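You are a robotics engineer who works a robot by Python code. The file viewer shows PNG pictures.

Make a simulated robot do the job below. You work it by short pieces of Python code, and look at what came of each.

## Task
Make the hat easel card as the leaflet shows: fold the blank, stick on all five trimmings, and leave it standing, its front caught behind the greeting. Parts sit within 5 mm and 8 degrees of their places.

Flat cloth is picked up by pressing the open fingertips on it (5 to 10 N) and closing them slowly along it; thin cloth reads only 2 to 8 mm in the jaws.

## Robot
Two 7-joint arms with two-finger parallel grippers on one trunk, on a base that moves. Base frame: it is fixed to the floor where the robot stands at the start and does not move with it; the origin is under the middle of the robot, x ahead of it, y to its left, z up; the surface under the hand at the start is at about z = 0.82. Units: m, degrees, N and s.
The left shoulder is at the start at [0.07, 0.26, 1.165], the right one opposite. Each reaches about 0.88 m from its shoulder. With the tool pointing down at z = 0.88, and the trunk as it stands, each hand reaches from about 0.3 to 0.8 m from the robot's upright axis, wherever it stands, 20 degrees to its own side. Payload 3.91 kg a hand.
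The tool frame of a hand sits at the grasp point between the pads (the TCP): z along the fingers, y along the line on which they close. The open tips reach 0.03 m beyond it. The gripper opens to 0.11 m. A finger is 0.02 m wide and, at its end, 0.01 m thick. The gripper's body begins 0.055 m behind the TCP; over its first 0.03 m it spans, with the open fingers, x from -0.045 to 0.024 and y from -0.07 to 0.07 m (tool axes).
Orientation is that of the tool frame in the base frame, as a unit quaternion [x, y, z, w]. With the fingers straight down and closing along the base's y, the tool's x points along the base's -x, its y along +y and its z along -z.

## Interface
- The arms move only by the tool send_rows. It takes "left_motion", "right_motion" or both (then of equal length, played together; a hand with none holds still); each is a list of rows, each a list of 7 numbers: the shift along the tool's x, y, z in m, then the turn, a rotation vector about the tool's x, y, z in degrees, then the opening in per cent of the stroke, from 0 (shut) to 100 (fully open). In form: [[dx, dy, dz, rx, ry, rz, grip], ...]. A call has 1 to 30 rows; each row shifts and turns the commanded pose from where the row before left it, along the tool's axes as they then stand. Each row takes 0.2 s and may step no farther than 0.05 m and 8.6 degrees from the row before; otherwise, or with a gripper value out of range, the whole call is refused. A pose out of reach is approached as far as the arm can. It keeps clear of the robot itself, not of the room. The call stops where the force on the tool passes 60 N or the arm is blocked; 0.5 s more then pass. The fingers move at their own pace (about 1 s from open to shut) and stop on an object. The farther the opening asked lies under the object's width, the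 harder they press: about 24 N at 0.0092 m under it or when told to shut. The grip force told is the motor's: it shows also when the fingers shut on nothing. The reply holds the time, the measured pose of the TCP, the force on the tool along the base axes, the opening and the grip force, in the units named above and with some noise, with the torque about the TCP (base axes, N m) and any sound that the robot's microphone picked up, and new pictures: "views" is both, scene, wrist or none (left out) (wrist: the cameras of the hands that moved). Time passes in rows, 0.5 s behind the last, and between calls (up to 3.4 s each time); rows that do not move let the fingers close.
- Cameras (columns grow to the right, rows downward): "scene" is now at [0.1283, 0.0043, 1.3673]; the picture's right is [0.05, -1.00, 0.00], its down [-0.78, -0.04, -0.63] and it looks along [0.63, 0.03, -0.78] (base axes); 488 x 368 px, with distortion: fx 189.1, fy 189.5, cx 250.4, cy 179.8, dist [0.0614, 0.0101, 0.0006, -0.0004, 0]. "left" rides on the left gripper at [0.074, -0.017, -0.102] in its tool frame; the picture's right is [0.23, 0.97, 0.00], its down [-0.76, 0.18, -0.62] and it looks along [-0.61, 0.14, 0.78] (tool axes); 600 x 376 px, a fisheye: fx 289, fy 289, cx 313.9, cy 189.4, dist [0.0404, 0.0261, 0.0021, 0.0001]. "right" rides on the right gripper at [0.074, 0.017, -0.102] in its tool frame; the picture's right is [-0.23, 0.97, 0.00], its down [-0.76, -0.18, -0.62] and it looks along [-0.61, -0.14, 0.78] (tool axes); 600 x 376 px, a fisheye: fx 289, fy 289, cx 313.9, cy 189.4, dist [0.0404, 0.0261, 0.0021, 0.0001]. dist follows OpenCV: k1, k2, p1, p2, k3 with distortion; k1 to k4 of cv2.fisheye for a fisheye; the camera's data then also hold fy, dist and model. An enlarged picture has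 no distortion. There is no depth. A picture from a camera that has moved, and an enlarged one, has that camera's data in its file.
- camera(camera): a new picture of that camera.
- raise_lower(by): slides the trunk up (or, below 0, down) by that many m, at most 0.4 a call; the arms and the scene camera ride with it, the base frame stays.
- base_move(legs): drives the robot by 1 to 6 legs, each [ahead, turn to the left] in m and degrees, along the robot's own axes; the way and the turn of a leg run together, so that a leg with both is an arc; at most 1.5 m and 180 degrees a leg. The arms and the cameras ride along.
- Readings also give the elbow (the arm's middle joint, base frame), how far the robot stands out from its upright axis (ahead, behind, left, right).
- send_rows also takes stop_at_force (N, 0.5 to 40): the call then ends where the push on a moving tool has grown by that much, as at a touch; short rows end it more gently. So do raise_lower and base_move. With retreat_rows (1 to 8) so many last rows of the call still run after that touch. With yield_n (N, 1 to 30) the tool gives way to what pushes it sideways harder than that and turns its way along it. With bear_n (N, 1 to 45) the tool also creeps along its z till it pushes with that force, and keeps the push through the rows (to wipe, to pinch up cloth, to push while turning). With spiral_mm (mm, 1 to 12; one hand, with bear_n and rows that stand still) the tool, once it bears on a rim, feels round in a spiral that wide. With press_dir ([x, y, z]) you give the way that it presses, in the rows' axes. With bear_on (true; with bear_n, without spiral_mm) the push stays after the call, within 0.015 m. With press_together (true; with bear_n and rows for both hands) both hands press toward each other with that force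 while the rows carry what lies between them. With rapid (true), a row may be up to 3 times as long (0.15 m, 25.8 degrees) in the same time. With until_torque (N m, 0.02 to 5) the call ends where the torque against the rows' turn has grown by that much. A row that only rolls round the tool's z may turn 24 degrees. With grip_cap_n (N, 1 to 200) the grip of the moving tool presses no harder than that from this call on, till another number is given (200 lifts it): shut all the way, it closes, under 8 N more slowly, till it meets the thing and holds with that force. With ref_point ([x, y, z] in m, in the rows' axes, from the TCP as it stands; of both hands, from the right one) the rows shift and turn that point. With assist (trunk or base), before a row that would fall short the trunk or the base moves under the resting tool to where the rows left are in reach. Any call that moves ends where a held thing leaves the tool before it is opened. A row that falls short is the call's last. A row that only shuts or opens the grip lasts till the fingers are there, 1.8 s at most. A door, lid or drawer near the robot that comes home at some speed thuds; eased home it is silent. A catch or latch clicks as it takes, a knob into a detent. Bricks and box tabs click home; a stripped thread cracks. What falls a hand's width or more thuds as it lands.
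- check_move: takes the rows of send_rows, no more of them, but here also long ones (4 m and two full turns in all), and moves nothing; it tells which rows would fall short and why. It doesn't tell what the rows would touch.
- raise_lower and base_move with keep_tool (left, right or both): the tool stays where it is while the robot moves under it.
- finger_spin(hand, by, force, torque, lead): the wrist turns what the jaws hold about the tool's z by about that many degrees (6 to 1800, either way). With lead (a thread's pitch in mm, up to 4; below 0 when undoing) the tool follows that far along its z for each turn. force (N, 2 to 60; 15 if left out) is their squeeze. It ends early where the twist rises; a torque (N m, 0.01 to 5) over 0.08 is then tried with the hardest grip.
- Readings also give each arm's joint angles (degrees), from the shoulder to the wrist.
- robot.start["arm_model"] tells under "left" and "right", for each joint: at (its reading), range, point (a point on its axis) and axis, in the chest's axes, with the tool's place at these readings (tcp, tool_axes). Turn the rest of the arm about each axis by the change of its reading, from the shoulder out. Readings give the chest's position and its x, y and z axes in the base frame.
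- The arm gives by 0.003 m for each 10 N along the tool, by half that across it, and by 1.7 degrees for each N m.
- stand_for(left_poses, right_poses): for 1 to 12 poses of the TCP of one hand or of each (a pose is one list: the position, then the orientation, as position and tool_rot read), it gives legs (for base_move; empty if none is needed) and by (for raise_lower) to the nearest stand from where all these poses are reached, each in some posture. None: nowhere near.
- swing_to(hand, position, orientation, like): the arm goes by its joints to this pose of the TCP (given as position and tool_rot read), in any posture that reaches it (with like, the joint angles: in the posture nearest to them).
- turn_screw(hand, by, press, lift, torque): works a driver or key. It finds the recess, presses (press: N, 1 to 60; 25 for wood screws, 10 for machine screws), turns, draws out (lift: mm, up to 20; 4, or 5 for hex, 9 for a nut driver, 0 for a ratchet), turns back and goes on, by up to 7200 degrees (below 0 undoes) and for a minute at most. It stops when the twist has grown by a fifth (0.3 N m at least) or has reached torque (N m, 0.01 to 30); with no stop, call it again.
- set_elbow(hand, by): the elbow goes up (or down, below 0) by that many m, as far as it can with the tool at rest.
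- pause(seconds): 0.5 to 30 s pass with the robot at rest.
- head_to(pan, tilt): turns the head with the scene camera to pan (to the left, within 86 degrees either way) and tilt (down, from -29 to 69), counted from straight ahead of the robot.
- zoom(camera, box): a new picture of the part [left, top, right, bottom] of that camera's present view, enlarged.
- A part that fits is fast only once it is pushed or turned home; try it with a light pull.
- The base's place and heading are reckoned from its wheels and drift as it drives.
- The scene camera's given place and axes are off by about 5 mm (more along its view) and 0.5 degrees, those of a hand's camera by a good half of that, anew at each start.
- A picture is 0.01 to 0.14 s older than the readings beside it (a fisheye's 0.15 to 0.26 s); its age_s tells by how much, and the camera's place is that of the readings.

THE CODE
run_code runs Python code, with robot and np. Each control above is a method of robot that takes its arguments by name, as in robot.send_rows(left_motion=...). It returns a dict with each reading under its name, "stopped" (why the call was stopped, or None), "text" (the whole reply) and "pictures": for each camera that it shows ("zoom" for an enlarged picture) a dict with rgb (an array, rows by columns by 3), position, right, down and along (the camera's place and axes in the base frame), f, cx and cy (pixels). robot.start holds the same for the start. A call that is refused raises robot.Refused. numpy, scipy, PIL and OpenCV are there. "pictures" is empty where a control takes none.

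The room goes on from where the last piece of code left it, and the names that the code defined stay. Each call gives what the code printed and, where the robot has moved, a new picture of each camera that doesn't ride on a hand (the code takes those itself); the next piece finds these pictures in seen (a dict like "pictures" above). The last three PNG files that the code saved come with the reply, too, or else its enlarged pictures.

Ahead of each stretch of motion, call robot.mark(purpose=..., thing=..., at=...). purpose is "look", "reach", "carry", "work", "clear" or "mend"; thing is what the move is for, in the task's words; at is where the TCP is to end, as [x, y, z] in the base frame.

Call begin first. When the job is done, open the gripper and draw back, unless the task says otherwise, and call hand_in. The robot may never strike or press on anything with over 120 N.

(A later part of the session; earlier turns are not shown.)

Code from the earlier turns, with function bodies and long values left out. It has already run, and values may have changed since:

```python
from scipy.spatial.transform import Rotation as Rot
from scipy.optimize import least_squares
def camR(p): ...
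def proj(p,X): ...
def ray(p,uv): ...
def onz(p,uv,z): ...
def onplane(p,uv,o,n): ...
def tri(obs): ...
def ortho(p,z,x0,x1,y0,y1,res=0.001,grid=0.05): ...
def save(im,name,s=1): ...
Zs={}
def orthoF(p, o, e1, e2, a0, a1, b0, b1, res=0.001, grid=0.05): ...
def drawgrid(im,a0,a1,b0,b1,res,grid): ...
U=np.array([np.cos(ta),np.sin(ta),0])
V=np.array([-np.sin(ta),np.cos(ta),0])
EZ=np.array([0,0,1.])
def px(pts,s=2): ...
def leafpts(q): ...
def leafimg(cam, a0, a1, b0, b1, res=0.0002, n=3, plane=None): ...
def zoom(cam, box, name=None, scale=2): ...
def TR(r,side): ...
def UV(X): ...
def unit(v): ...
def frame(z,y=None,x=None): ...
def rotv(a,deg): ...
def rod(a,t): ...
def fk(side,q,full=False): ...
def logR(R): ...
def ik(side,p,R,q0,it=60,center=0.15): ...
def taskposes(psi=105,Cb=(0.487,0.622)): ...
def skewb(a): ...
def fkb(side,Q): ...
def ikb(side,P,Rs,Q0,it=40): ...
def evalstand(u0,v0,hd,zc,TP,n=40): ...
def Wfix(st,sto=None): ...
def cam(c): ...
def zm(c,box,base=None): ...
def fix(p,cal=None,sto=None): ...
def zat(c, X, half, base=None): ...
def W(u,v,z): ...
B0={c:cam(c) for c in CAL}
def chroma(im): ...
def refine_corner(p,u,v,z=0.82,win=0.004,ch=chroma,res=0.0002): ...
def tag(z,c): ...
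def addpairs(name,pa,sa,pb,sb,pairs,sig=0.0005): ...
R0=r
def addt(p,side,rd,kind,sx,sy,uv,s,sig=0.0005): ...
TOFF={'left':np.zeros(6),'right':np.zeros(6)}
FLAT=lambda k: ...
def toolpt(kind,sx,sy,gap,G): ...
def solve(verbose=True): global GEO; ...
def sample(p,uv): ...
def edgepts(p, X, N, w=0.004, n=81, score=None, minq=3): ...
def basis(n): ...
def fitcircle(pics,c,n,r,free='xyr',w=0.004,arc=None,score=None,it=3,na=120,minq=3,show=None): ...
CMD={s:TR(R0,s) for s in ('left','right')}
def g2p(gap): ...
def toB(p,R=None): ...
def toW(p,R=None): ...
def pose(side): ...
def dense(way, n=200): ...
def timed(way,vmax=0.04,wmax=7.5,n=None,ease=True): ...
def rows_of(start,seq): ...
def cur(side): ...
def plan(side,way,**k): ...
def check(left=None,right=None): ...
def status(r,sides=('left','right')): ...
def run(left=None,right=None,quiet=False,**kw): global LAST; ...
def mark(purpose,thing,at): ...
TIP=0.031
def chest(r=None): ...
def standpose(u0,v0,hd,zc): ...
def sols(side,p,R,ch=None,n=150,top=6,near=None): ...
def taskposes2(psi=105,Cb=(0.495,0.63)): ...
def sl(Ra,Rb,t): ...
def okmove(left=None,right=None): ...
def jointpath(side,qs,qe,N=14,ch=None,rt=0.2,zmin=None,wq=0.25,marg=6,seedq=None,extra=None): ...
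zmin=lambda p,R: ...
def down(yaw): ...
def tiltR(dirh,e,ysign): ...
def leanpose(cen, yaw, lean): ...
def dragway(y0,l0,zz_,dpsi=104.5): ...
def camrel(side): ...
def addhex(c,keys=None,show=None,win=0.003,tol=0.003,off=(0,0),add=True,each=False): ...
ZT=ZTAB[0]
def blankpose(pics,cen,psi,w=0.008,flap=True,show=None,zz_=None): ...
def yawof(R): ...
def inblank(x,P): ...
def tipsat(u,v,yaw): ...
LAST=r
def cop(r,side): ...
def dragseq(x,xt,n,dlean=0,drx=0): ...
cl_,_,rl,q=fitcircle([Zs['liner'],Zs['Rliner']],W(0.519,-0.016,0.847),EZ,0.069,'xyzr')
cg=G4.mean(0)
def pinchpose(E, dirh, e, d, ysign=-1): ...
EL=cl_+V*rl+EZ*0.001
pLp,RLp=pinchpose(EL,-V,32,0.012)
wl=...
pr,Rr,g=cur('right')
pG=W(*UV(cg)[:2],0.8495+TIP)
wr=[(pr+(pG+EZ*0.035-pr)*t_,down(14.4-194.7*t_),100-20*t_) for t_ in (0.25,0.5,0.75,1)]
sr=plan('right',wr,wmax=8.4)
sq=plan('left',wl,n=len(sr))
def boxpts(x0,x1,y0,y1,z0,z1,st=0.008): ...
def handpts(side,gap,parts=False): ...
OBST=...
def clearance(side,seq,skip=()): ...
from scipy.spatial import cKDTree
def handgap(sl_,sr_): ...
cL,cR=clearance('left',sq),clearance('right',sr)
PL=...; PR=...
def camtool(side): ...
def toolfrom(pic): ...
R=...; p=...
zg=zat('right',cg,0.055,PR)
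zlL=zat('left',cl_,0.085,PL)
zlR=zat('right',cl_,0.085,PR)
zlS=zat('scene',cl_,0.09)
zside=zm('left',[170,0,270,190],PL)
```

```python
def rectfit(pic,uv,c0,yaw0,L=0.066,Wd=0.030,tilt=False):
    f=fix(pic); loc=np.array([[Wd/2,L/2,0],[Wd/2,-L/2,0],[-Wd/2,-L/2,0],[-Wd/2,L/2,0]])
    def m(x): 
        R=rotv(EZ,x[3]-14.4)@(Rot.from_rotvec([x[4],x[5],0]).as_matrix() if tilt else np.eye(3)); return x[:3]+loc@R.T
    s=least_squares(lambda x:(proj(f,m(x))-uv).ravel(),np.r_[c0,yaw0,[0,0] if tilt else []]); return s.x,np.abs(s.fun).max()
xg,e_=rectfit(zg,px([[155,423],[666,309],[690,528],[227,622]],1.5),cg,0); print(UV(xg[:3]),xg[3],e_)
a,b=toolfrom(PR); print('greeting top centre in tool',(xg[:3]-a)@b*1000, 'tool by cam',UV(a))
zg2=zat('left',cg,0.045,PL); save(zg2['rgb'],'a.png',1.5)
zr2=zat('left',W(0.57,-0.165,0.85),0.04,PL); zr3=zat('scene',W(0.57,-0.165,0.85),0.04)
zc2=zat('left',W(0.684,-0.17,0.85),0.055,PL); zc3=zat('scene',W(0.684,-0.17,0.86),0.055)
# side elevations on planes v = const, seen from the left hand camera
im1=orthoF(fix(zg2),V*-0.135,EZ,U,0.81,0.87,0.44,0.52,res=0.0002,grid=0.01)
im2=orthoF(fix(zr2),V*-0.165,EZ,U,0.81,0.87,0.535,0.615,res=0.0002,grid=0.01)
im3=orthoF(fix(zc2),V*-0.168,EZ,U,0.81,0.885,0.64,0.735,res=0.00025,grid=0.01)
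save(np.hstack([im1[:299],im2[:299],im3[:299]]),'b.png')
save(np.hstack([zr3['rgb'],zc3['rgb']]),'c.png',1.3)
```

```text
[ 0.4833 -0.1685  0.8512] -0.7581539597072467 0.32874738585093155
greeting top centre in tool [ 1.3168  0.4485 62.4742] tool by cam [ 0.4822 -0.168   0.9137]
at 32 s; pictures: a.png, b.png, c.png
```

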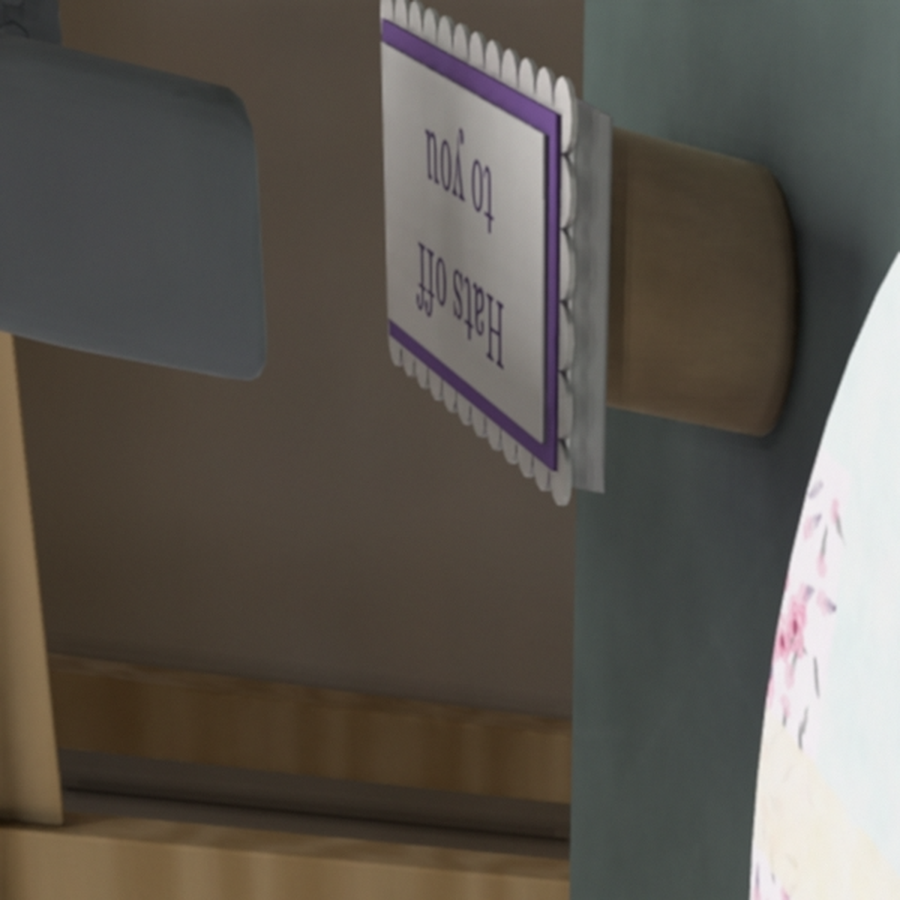

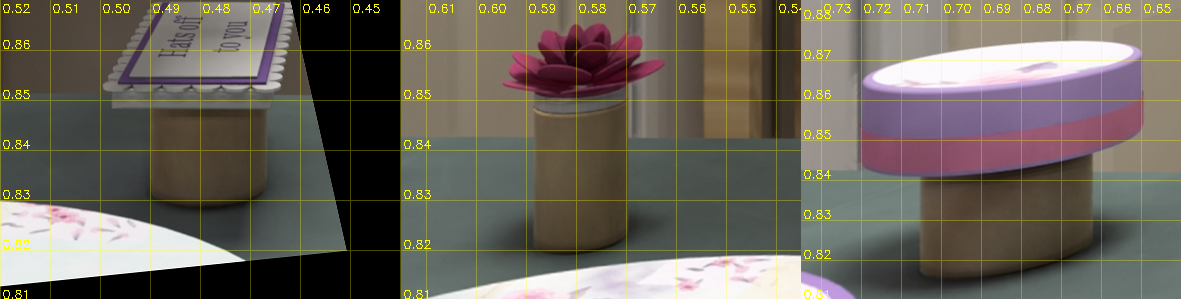

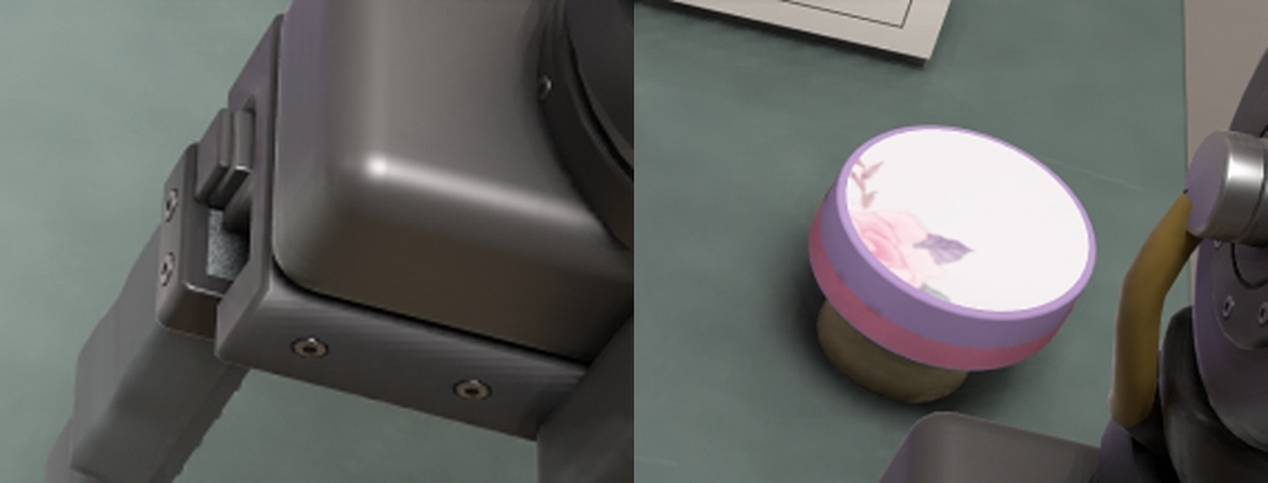

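```python
def sync(side): CMD[side]=TR(LAST,side)
def via_cam(pic,p,R):
    # pose as the readings count it, for a pose wanted in the hand camera's measure
    a,b=toolfrom(pic); q,S=pose(pic['cam']); return p-(a-q),R@b.T@S
sync('left'); sync('right')
CL=W(0.5182,-0.0155,0.8488)
pLp,RLp=pinchpose(CL+V*0.069,-V,32,0.013); pLp,RLp=via_cam(PL,pLp,RLp)
pG,RG=via_cam(PR,xg[:3]+EZ*(TIP-0.003),down(180-0.5))
sq=plan('left',[(pLp-RLp[:,2]*0.022,RLp,g2p(0.02)),(pLp,RLp,g2p(0.02))],n=7)
sr=plan('right',[(pG+EZ*0.015,RG,80),(pG,RG,80)],n=7)
print(clearance('left',sq,['liner']),clearance('right',sr,['greet']),okmove(left=sq,right=sr))
mark('reach','liner (patterned disc) and greeting',pLp)
r=run(left=sq,right=sr,stop_at_force=4)
PL=cam('left'); PR=cam('right')
zlL=zat('left',cl_,0.085,PL); c_,_,r_,q=fitcircle([zlL],CL,EZ,0.069,'xyz',w=0.004); a,b=toolfrom(PL); print(UV(c_),q,'edge in tool',(c_+V*0.069-a)@b*1000)
save(zm('left',[260,70,400,210],PL)['rgb'],'a.png',1.5)
zg=zat('right',cg,0.055,PR); save(zg['rgb'],'b.png',1.5)
save(zat('left',cg,0.06,PL)['rgb'],'c.png',1.5)
```

```text
{'table': (10, 6), 'ring': (10, 6)} {'table': (31, 6), 'liner': (33, 6)} (True, 'every row is in reach')
left uvz [0.5195 0.0664 0.8608] err mm [ 0.7 -1.3 -1.1] deg 0.32 F [0.1, 0.9, -0.3] T [0.01, -0.01, 0.02] gap 0.0202 0.0 q [61.7, 12.1, -85.6, 65.8, -43.6, 24.9, 125.2]
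right uvz [ 0.4834 -0.1699  0.8801] err mm [-0.3  0.2  0.2] deg 0.36 F [1.1, -0.8, 0.5] T [0.0, -0.05, -0.01] gap 0.0878 0.1 q [91.7, 40.8, -120.0, 117.9, -63.3, -12.1, -1.1]
t 34.1 stopped None chest z 1.2613 ["left joints allow a turn about the tool's z of: [340.0, -70.0]", "right joints allow a turn about the tool's z of: [170.0, -170.0]"]
[ 0.5182 -0.0163  0.847 ] (104, 102, 0.15) edge in tool [-0.0946  4.6243 18.7057]
at 34 s; pictures: scene, a.png, b.png, c.png
```

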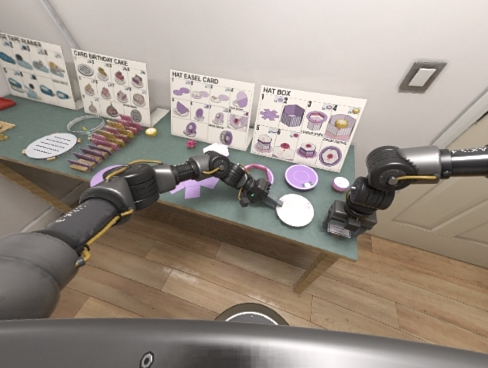

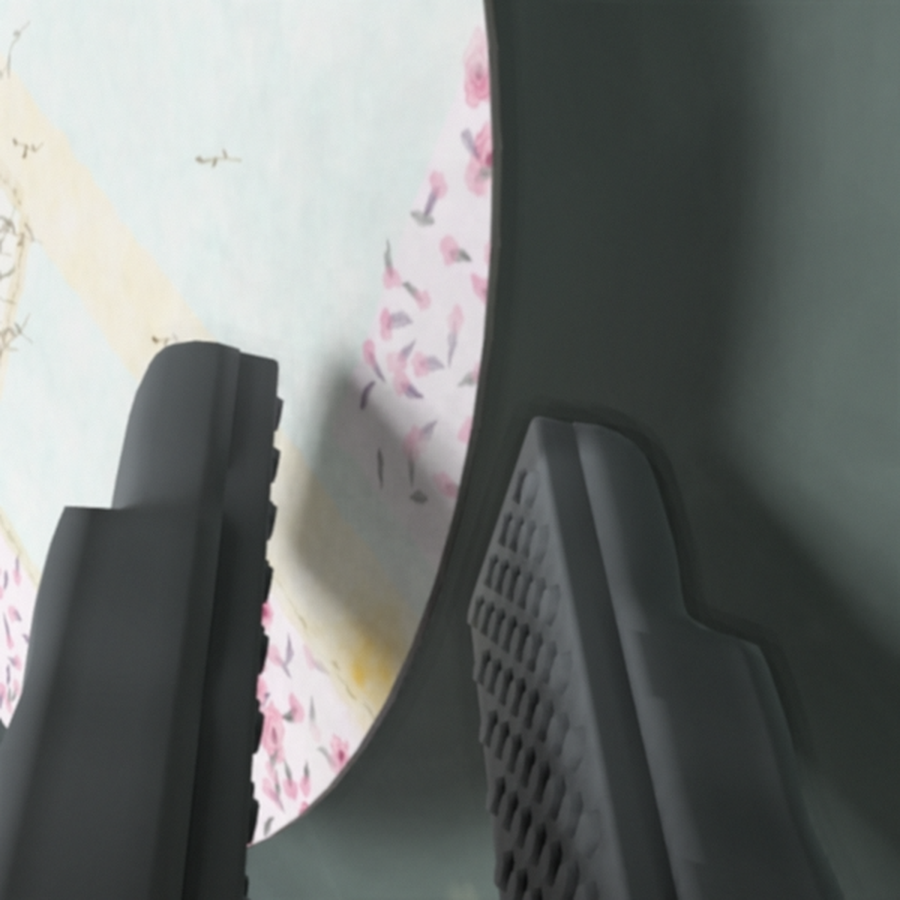

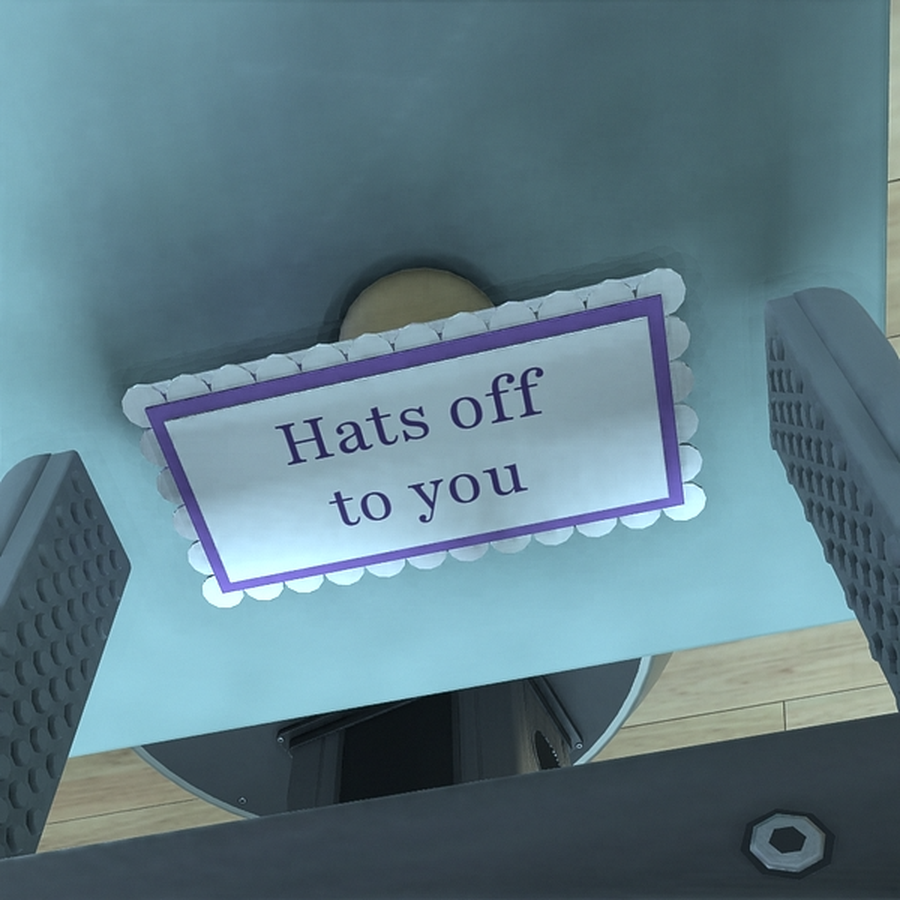

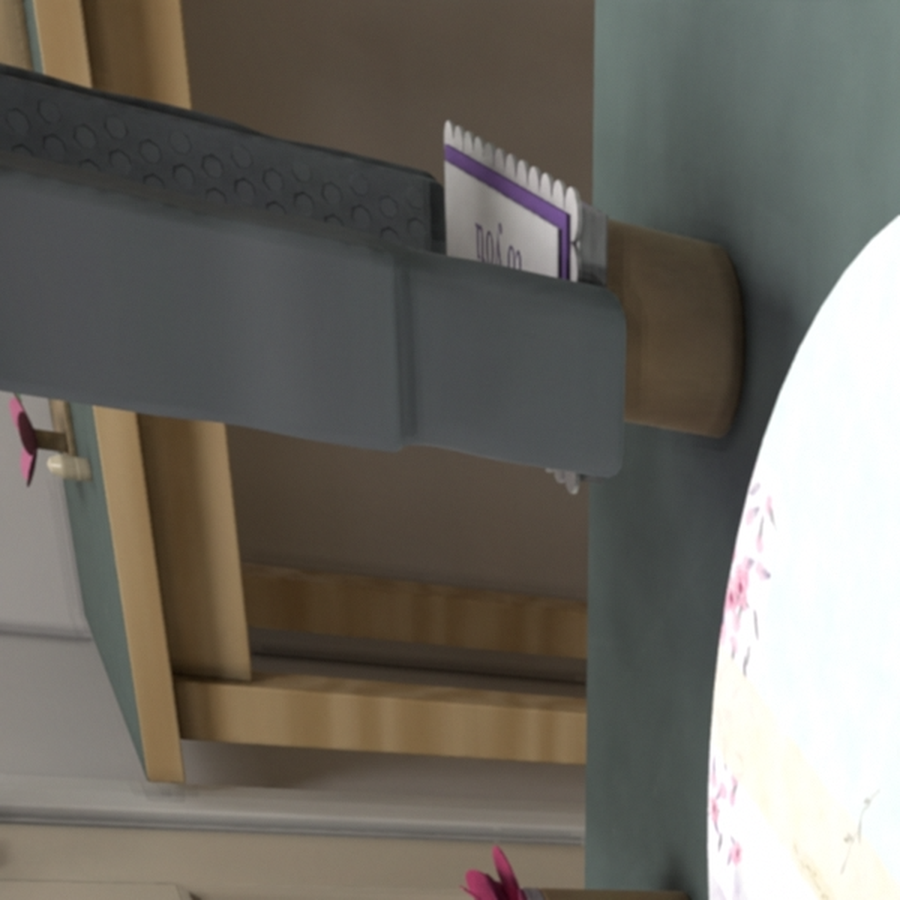

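```python
xg,e_=rectfit(zg,px([[145,408],[661,295],[684,503],[221,592]],1.5),cg,0); a,b=toolfrom(PR); gt=(xg[:3]-a)@b*1000; print('greeting top centre in tool',gt,e_,xg[3])
pr,Rr,g=cur('right'); dz=np.clip((gt[2]+3.0-30.7)/1000,0,0.003); print(dz)
pl,Rl,g=cur('left')
mark('reach','liner (patterned disc) and greeting',pl)
r=run(left=[(pl,Rl,g2p(0.02))]+[(pl,Rl,0)]*6,right=[(pr+Rr[:,2]*dz,Rr,80)]+[(pr+Rr[:,2]*dz,Rr,0)]*6,grip_cap_n=4)
PL=cam('left'); PR=cam('right')
save(zm('left',[230,0,430,200],PL)['rgb'],'a.png',1.5)
zg=zat('right',cg,0.055,PR); save(zg['rgb'],'b.png',1.5)
save(zat('scene',W(0.52,-0.03,0.85),0.16)['rgb'],'c.png',2)
```

```text
greeting top centre in tool [-1.0571 -0.3201 29.4303] 0.69627156152157 -0.5737792576745633
0.0017302972580597177
left uvz [0.5188 0.0655 0.8622] err mm [-0.2 -2.   0.3] deg 0.49 F [0.09, -0.01, 0.47] T [-0.05, 0.04, 0.0] gap 0.0073 4.3 q [61.7, 12.2, -85.5, 65.9, -43.6, 24.9, 125.3]
right uvz [ 0.4826 -0.1704  0.8783] err mm [-1.2 -0.1  0.1] deg 0.36 F [0.03, 0.73, 0.05] T [0.01, -0.01, 0.02] gap 0.0698 4.9 q [91.4, 40.8, -119.9, 117.7, -63.2, -12.2, -1.3]
t 37.0 stopped None chest z 1.2613 ["left joints allow a turn about the tool's z of: [340.0, -70.0]", "right joints allow a turn about the tool's z of: [170.0, -170.0]"]
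at 37 s; pictures: scene, a.png, b.png, c.png
```

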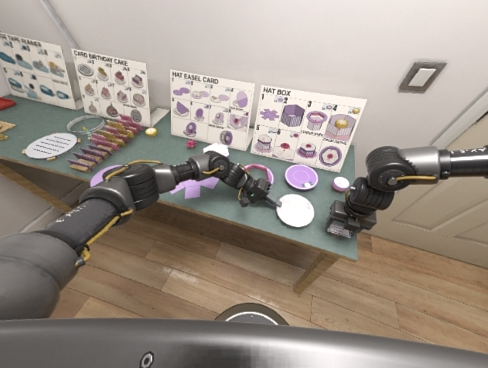

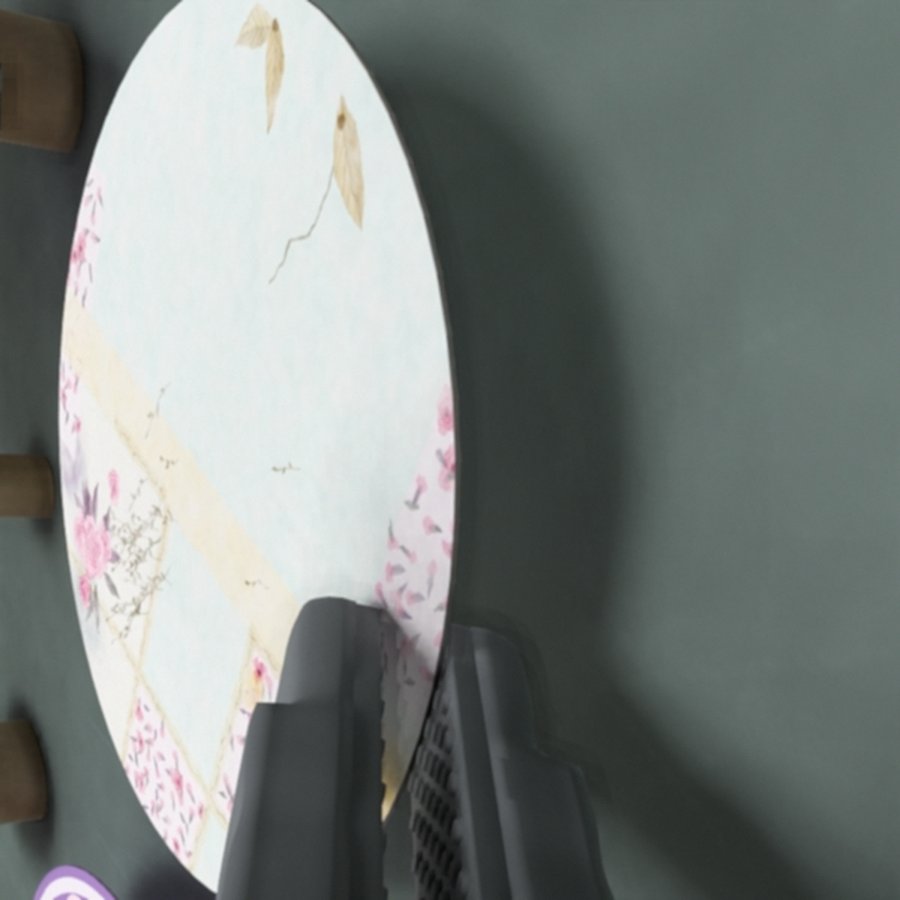

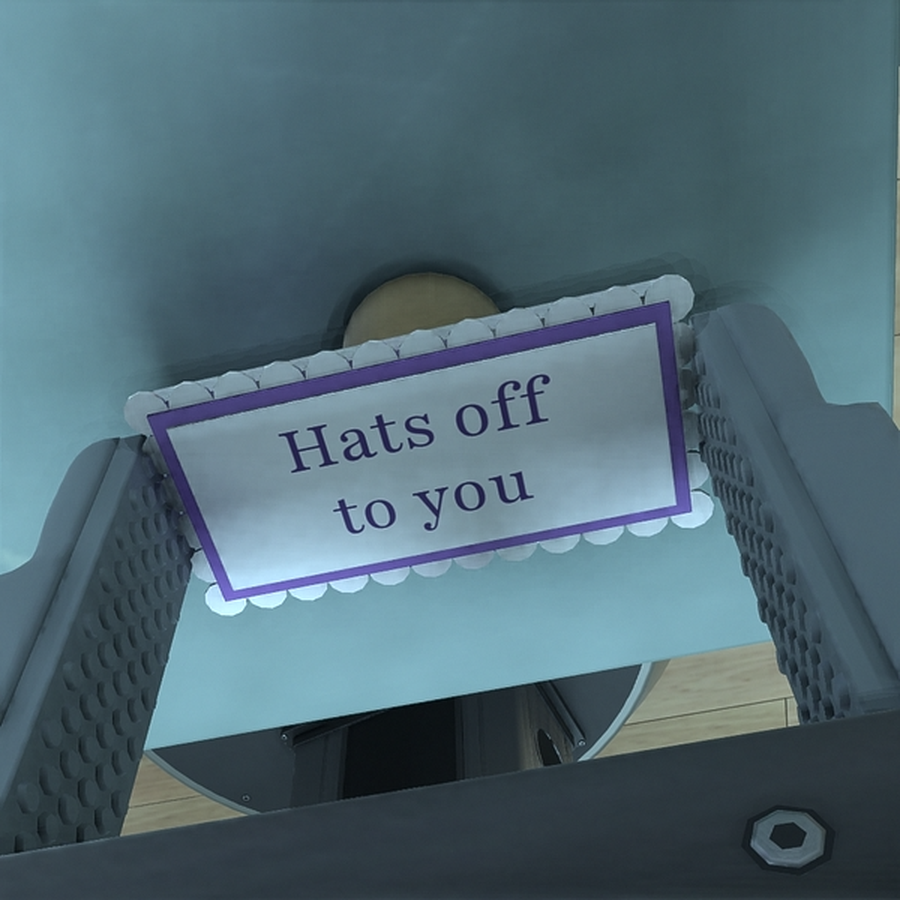

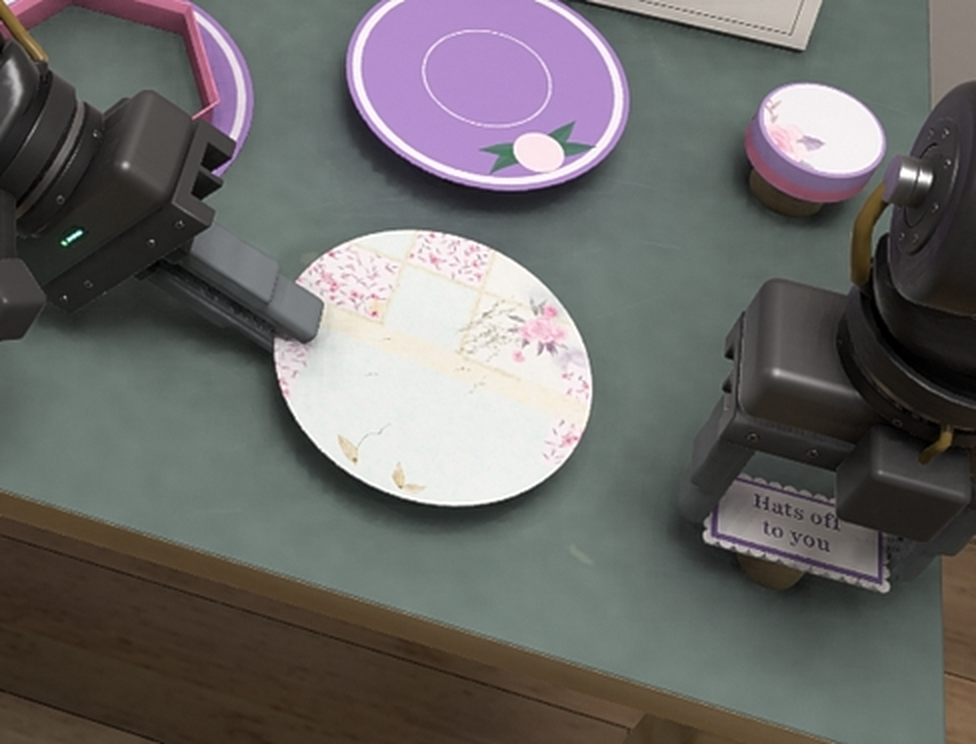

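```python
pl,Rl,g=cur('left'); pr,Rr,g=cur('right'); Lp=0.104
arc=[(pl+EZ*Lp*np.sin(t_)-V*Lp*(1-np.cos(t_)),Rl,0) for t_ in np.radians([3,7,11,15,19,23,27,31,34])]
arc+=[(arc[-1][0]+EZ*0.005,Rl,0)]
up=[(pr+EZ*h,Rr,0) for h in np.linspace(0.003,0.07,len(arc))]
print(okmove(left=arc,right=up))
mark('carry','liner (patterned disc) and greeting',arc[-1][0])
r=run(left=arc,right=up)
PL=cam('left'); PR=cam('right')
save(PL['rgb'],'a.png',2); save(PR['rgb'],'b.png',2)
z=zat('scene',W(0.52,-0.03,0.88),0.16); save(z['rgb'],'c.png',2)
```

```text
(True, 'every row is in reach')
left uvz [0.5182 0.048  0.9247] err mm [-0.8 -1.5 -0.3] deg 0.31 F [-0.9, 1.3, 0.1] T [-0.02, -0.02, 0.0] gap 0.0006 8.5 q [65.1, 13.1, -80.6, 74.9, -47.6, 19.5, 132.8]
right uvz [ 0.4832 -0.17    0.9485] err mm [-0.6  0.2  0.3] deg 0.36 F [-0.7, 0.8, -0.4] T [-0.01, -0.01, 0.0] gap 0.0698 4.6 q [101.2, 42.3, -118.0, 124.2, -68.3, -4.6, 4.2]
t 39.5 stopped None chest z 1.2597 ["left joints allow a turn about the tool's z of: [350.0, -60.0]", "right joints allow a turn about the tool's z of: [170.0, -170.0]"]
at 40 s; pictures: scene, a.png, b.png, c.png
```

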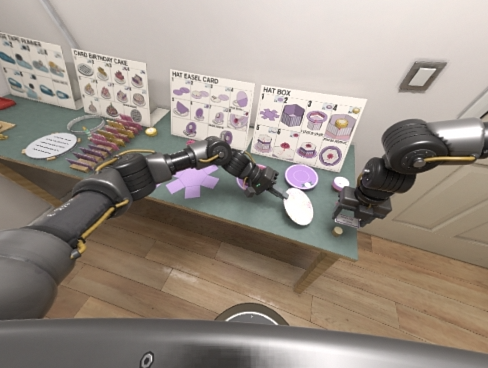

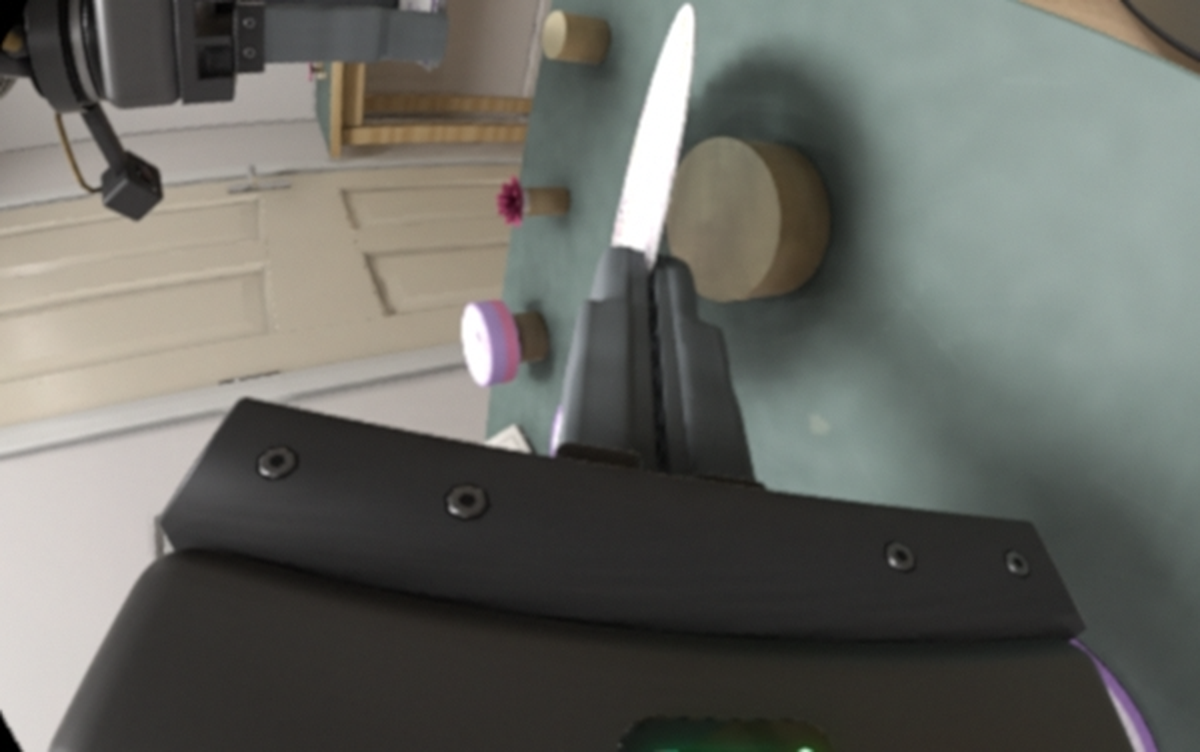

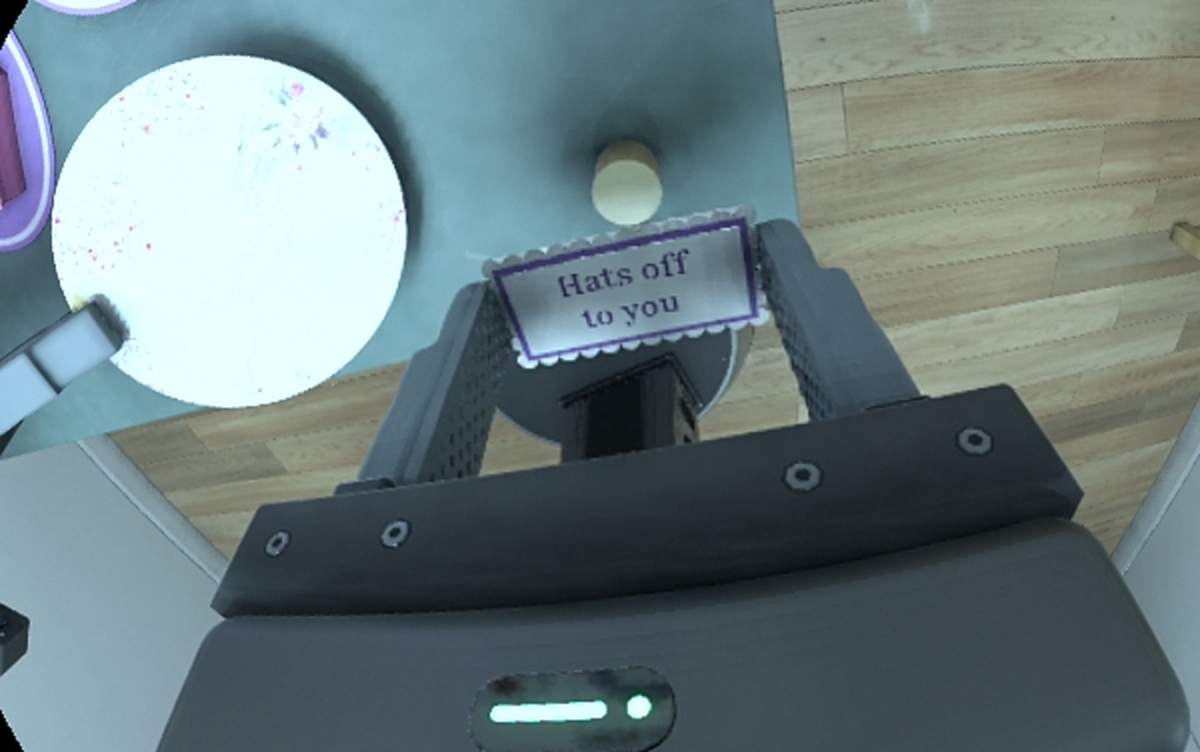

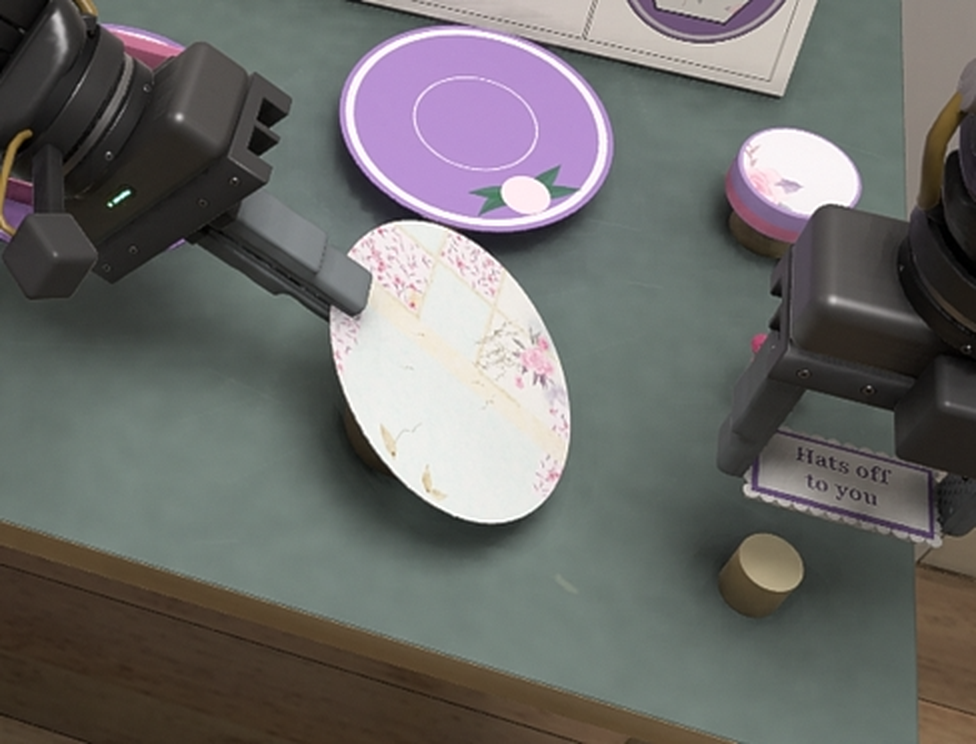

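```python
def polar(pic,c,n,e1,r0,r1,nr=50,na=720):
    e1=unit(e1-np.dot(e1,n)*n); e2=np.cross(n,e1); an=np.linspace(0,2*np.pi,na,endpoint=False); rr=np.linspace(r0,r1,nr)
    X=c+rr[:,None,None]*(np.cos(an)[None,:,None]*e1+np.sin(an)[None,:,None]*e2); return sample(pic,proj(fix(pic),X))
def feat(S):
    from scipy.ndimage import gaussian_filter
    g=(S[...,0]-S[...,1])/(S.mean(-1)+20); g=gaussian_filter(g,(0.7,1.5),mode='wrap')-gaussian_filter(g,(4,20),mode='wrap'); return np.clip(g,-0.08,0.08)
def patangle(ref,pic,c,n,e1,r0,r1):
    A=feat(ref); Bm=feat(polar(pic,c,n,e1,r0,r1)); cc=np.fft.irfft((np.fft.rfft(Bm,axis=1)*np.conj(np.fft.rfft(A,axis=1))).sum(0),720)/np.sqrt((A**2).sum()*(Bm**2).sum())
    j=cc.argmax(); a,b,c_=cc[j-1],cc[j],cc[(j+1)%720]; an=(j+0.5*(a-c_)/(a-2*b+c_))/2; return (an+180)%360-180,cc[j]
c0,_,_,q=fitcircle([Zs['liner']],cl_,EZ,0.069,'xyz'); LREF=polar(Zs['liner'],c0,EZ,U,0.015,0.066)
pl,Rl=pose('left'); cg0=pl+Rl[:,2]*(0.019+0.069)
zS=zat('scene',cg0,0.09); zR=zat('right',cg0,0.09,PR); zL=zat('left',cg0,0.09,PL)
for nm,pp,fr in (('S',[zS],'xyz'),('R',[zR],'xyz'),('SR',[zS,zR],'xyzab'),('R',[zR],'xyzab')):
    c_,n_,r_,q=fitcircle(pp,cg0,-Rl[:,1],0.069,fr,w=0.006); print(nm,((c_-pl)@Rl*1000).round(1),(n_@Rl).round(3),q,patangle(LREF,pp[0],c_,n_,-Rl[:,0],0.015,0.066))
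a,b=toolfrom(PL); c_,n_,r_,q=fitcircle([zL],a+b[:,2]*0.088-b[:,1]*0.0003,-b[:,1],0.069,'xyz',w=0.02,show='a.png'); print('L',((c_-a)@b*1000).round(1),q)
xg,e_=rectfit(zg,px([[147,416],[669,302],[692,511],[226,600]],1.5),cg,0,tilt=True)
PRg=fix(zg); print(np.degrees(xg[4:]),xg[3],e_)
zg3=zat('right',toolfrom(PR)[0]-EZ*0.028,0.055,PR); save(zg3['rgb'],'b.png',1.5)
zs_=zat('left',toolfrom(PR)[0]-EZ*0.028,0.04,PL); save(zs_['rgb'],'c.png',1.5)
```

```text
S [ 0.8  0.1 87.3] [ 0. -1. -0.] (113, 112, 0.1) (np.float64(0.2422732710838318), np.float32(0.94886255))
R [-0.8  2.3 86. ] [ 0. -1. -0.] (114, 113, 0.07) (np.float64(0.4250018447637558), np.float32(0.96749556))
SR [ 0.2  0.8 87.7] [ 0.001 -1.    -0.004] (227, 132, 0.23) (np.float64(0.10567992180585861), np.float32(0.9454127))
R [-0.7  2.3 86.1] [ 0.005 -1.     0.006] (114, 113, 0.06) (np.float64(0.4324230030179024), np.float32(0.96840817))
L [-0.1 -2.4 67.3] (89, 41, 0.83)
[-0.0911 -0.304 ] -0.49236192385060873 0.09830206349198534
at 40 s; pictures: a.png, b.png, c.png
```

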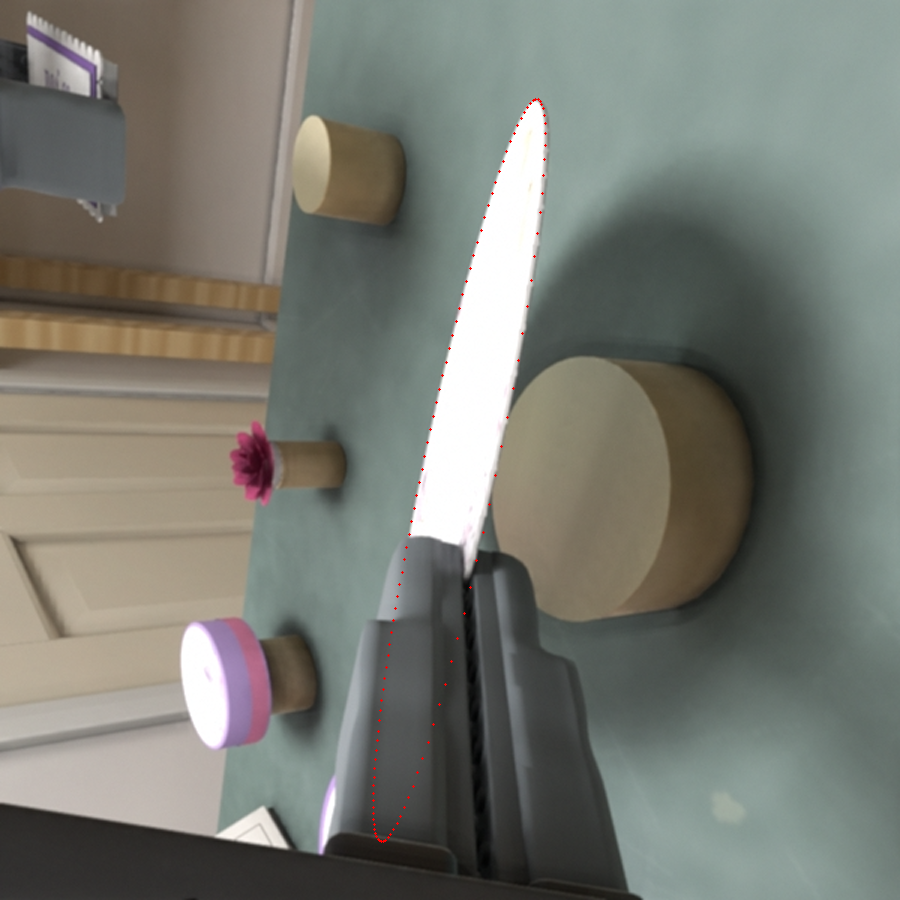

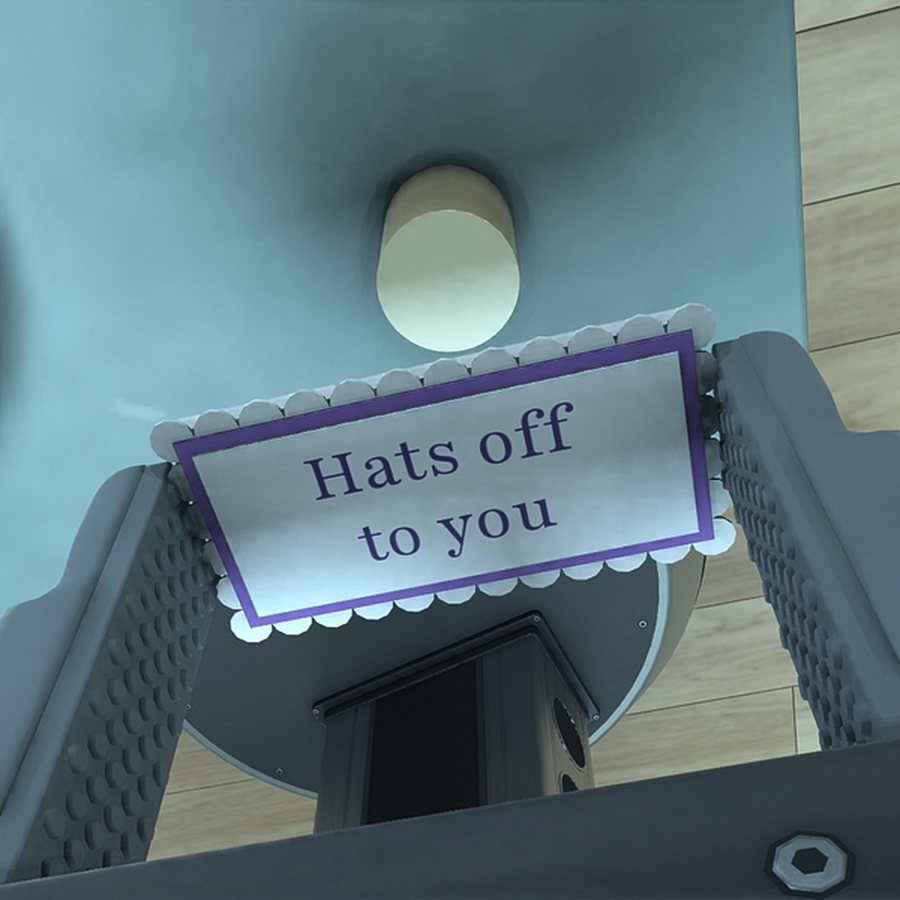

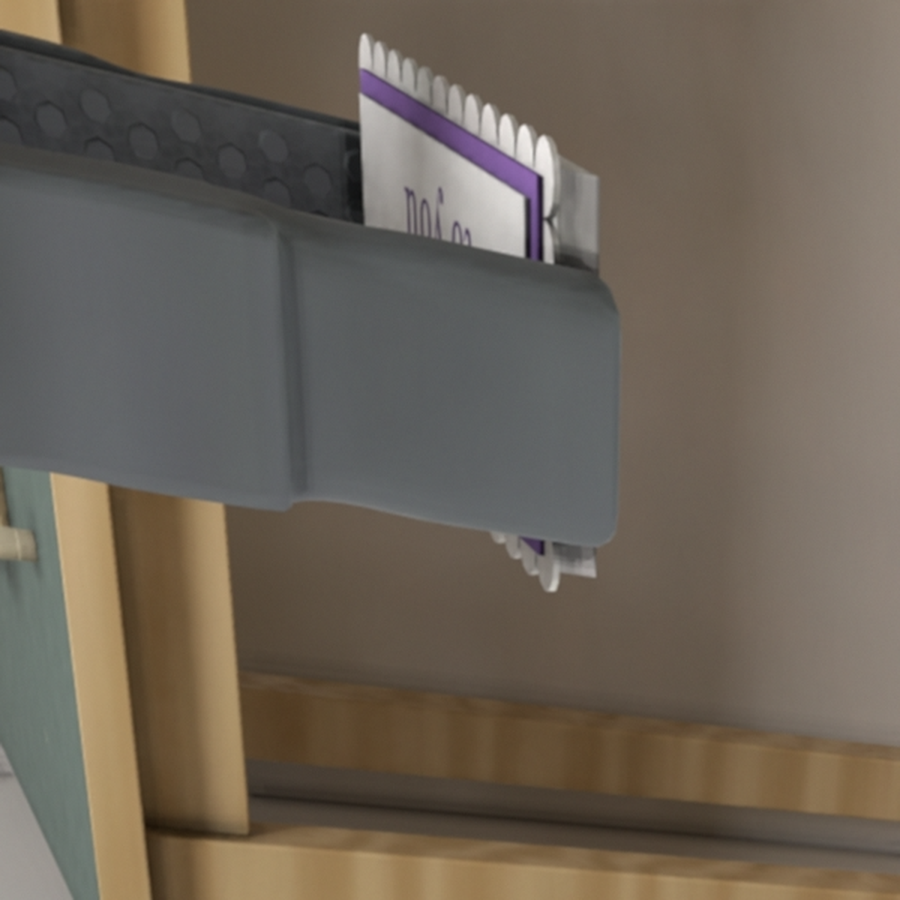

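```python
LIN_T=np.array([0.0002,-0.0003,0.0874]); LIN_A=0.2
def drive_end(legs,s0):
    x,y,h=s0
    for d,t in legs:
        t=np.radians(t); hh=np.radians(h)
        if abs(t)<1e-6: x+=d*np.cos(hh); y+=d*np.sin(hh)
        else: x+=d/t*(np.sin(hh+t)-np.sin(hh)); y-=d/t*(np.cos(hh+t)-np.cos(hh))
        h+=np.degrees(t)
    return np.array([x,y,h])
goal=np.r_[W(0.11,0.28,0)[:2],35-14.4]; s0=np.array(LAST['robot x, y, heading'])
s=least_squares(lambda v:(drive_end([[0.03,v[0]],[v[1],v[2]]],s0)-goal)*[100,100,1],[80,0.3,-60]); legs=[[0.03,float(s.x[0])],[float(s.x[1]),float(s.x[2])]]; print(legs,drive_end(legs,s0),goal)
pl,Rl,g=cur('left'); pr,Rr,g=cur('right')
sq=plan('left',[(pl+EZ*0.11+V*0.02,Rl,0)],n=5); sr=plan('right',[(pr+EZ*0.04,Rr,0)],n=5); print(okmove(left=sq,right=sr))
mark('carry','liner (patterned disc) and greeting',W(0.43,0.61,0.95))
r=run(left=sq,right=sr,grip_cap_n=10)
```

```text
[[0.03, 89.5895927927017], [0.28963800578926785, -69.18959279270169]] [ 0.1762  0.2438 20.6   ] [ 0.1762  0.2438 20.6   ]
(True, 'every row is in reach')
left uvz [0.519  0.0667 1.0337] err mm [-0.3 -3.  -1.3] deg 0.41 F [0.1, 0.3, 0.0] T [0.02, 0.01, -0.02] gap 0.0006 8.8 q [73.1, 17.3, -74.1, 84.9, -54.0, 20.1, 143.6]
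right uvz [ 0.4828 -0.1693  0.9883] err mm [-0.8  1.   0.1] deg 0.36 F [0.3, -1.1, 0.4] T [0.02, 0.0, -0.01] gap 0.0696 9.3 q [106.2, 42.9, -115.7, 126.6, -71.2, 0.8, 6.2]
t 40.9 stopped None chest z 1.2602 ["left joints allow a turn about the tool's z of: [350.0, -40.0]", "right joints allow a turn about the tool's z of: [160.0, -180.0]"]
at 41 s; pictures: scene
```

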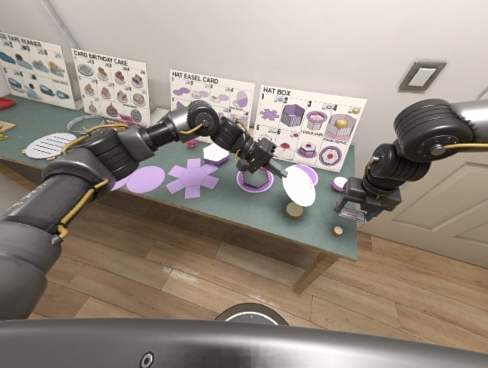

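```python
s0=np.array(LAST['robot x, y, heading'])
mk=lambda v:[[0.03,float(v[0])],[float(v[1]),0.0],[0.04,float(v[2])]]
s=least_squares(lambda v:(drive_end(mk(v),s0)-goal)*[100,100,1],[60,0.25,-40]); legs=mk(s.x); print(legs)
mark('carry','liner (patterned disc) and greeting',W(0.43,0.61,0.95))
r=robot.base_move(legs=legs); LAST=r; sync('left'); sync('right'); status(r); print(r['robot x, y, heading'],goal)
z=zat('scene',W(0.5,0.68,ZT),0.22); save(z['rgb'],'a.png',2)
save(cam('left')['rgb'],'b.png',2); save(cam('right')['rgb'],'c.png',2)
```

```text
[[0.03, 59.30749527605534], [0.23584092179989527, 0.0], [0.04, -38.90749527605532]]
left uvz [0.568  0.5299 1.0339] err mm [0. 0. 0.] deg 0.0 F [0.6, 0.0, -0.6] T [0.0, -0.02, -0.02] gap 0.0006 8.0 q [72.9, 17.4, -73.8, 84.8, -53.9, 20.3, 143.3]
right uvz [0.6207 0.2942 0.9883] err mm [0. 0. 0.] deg 0.0 F [-0.4, -0.3, -0.1] T [-0.01, 0.0, 0.03] gap 0.0696 8.8 q [106.1, 42.9, -115.6, 126.5, -71.4, 0.9, 6.2]
t 47.5 stopped None chest z 1.259 []
[0.1764, 0.2384, 21.4] [ 0.1762  0.2438 20.6   ]
at 47 s; pictures: scene, a.png, b.png, c.png
```

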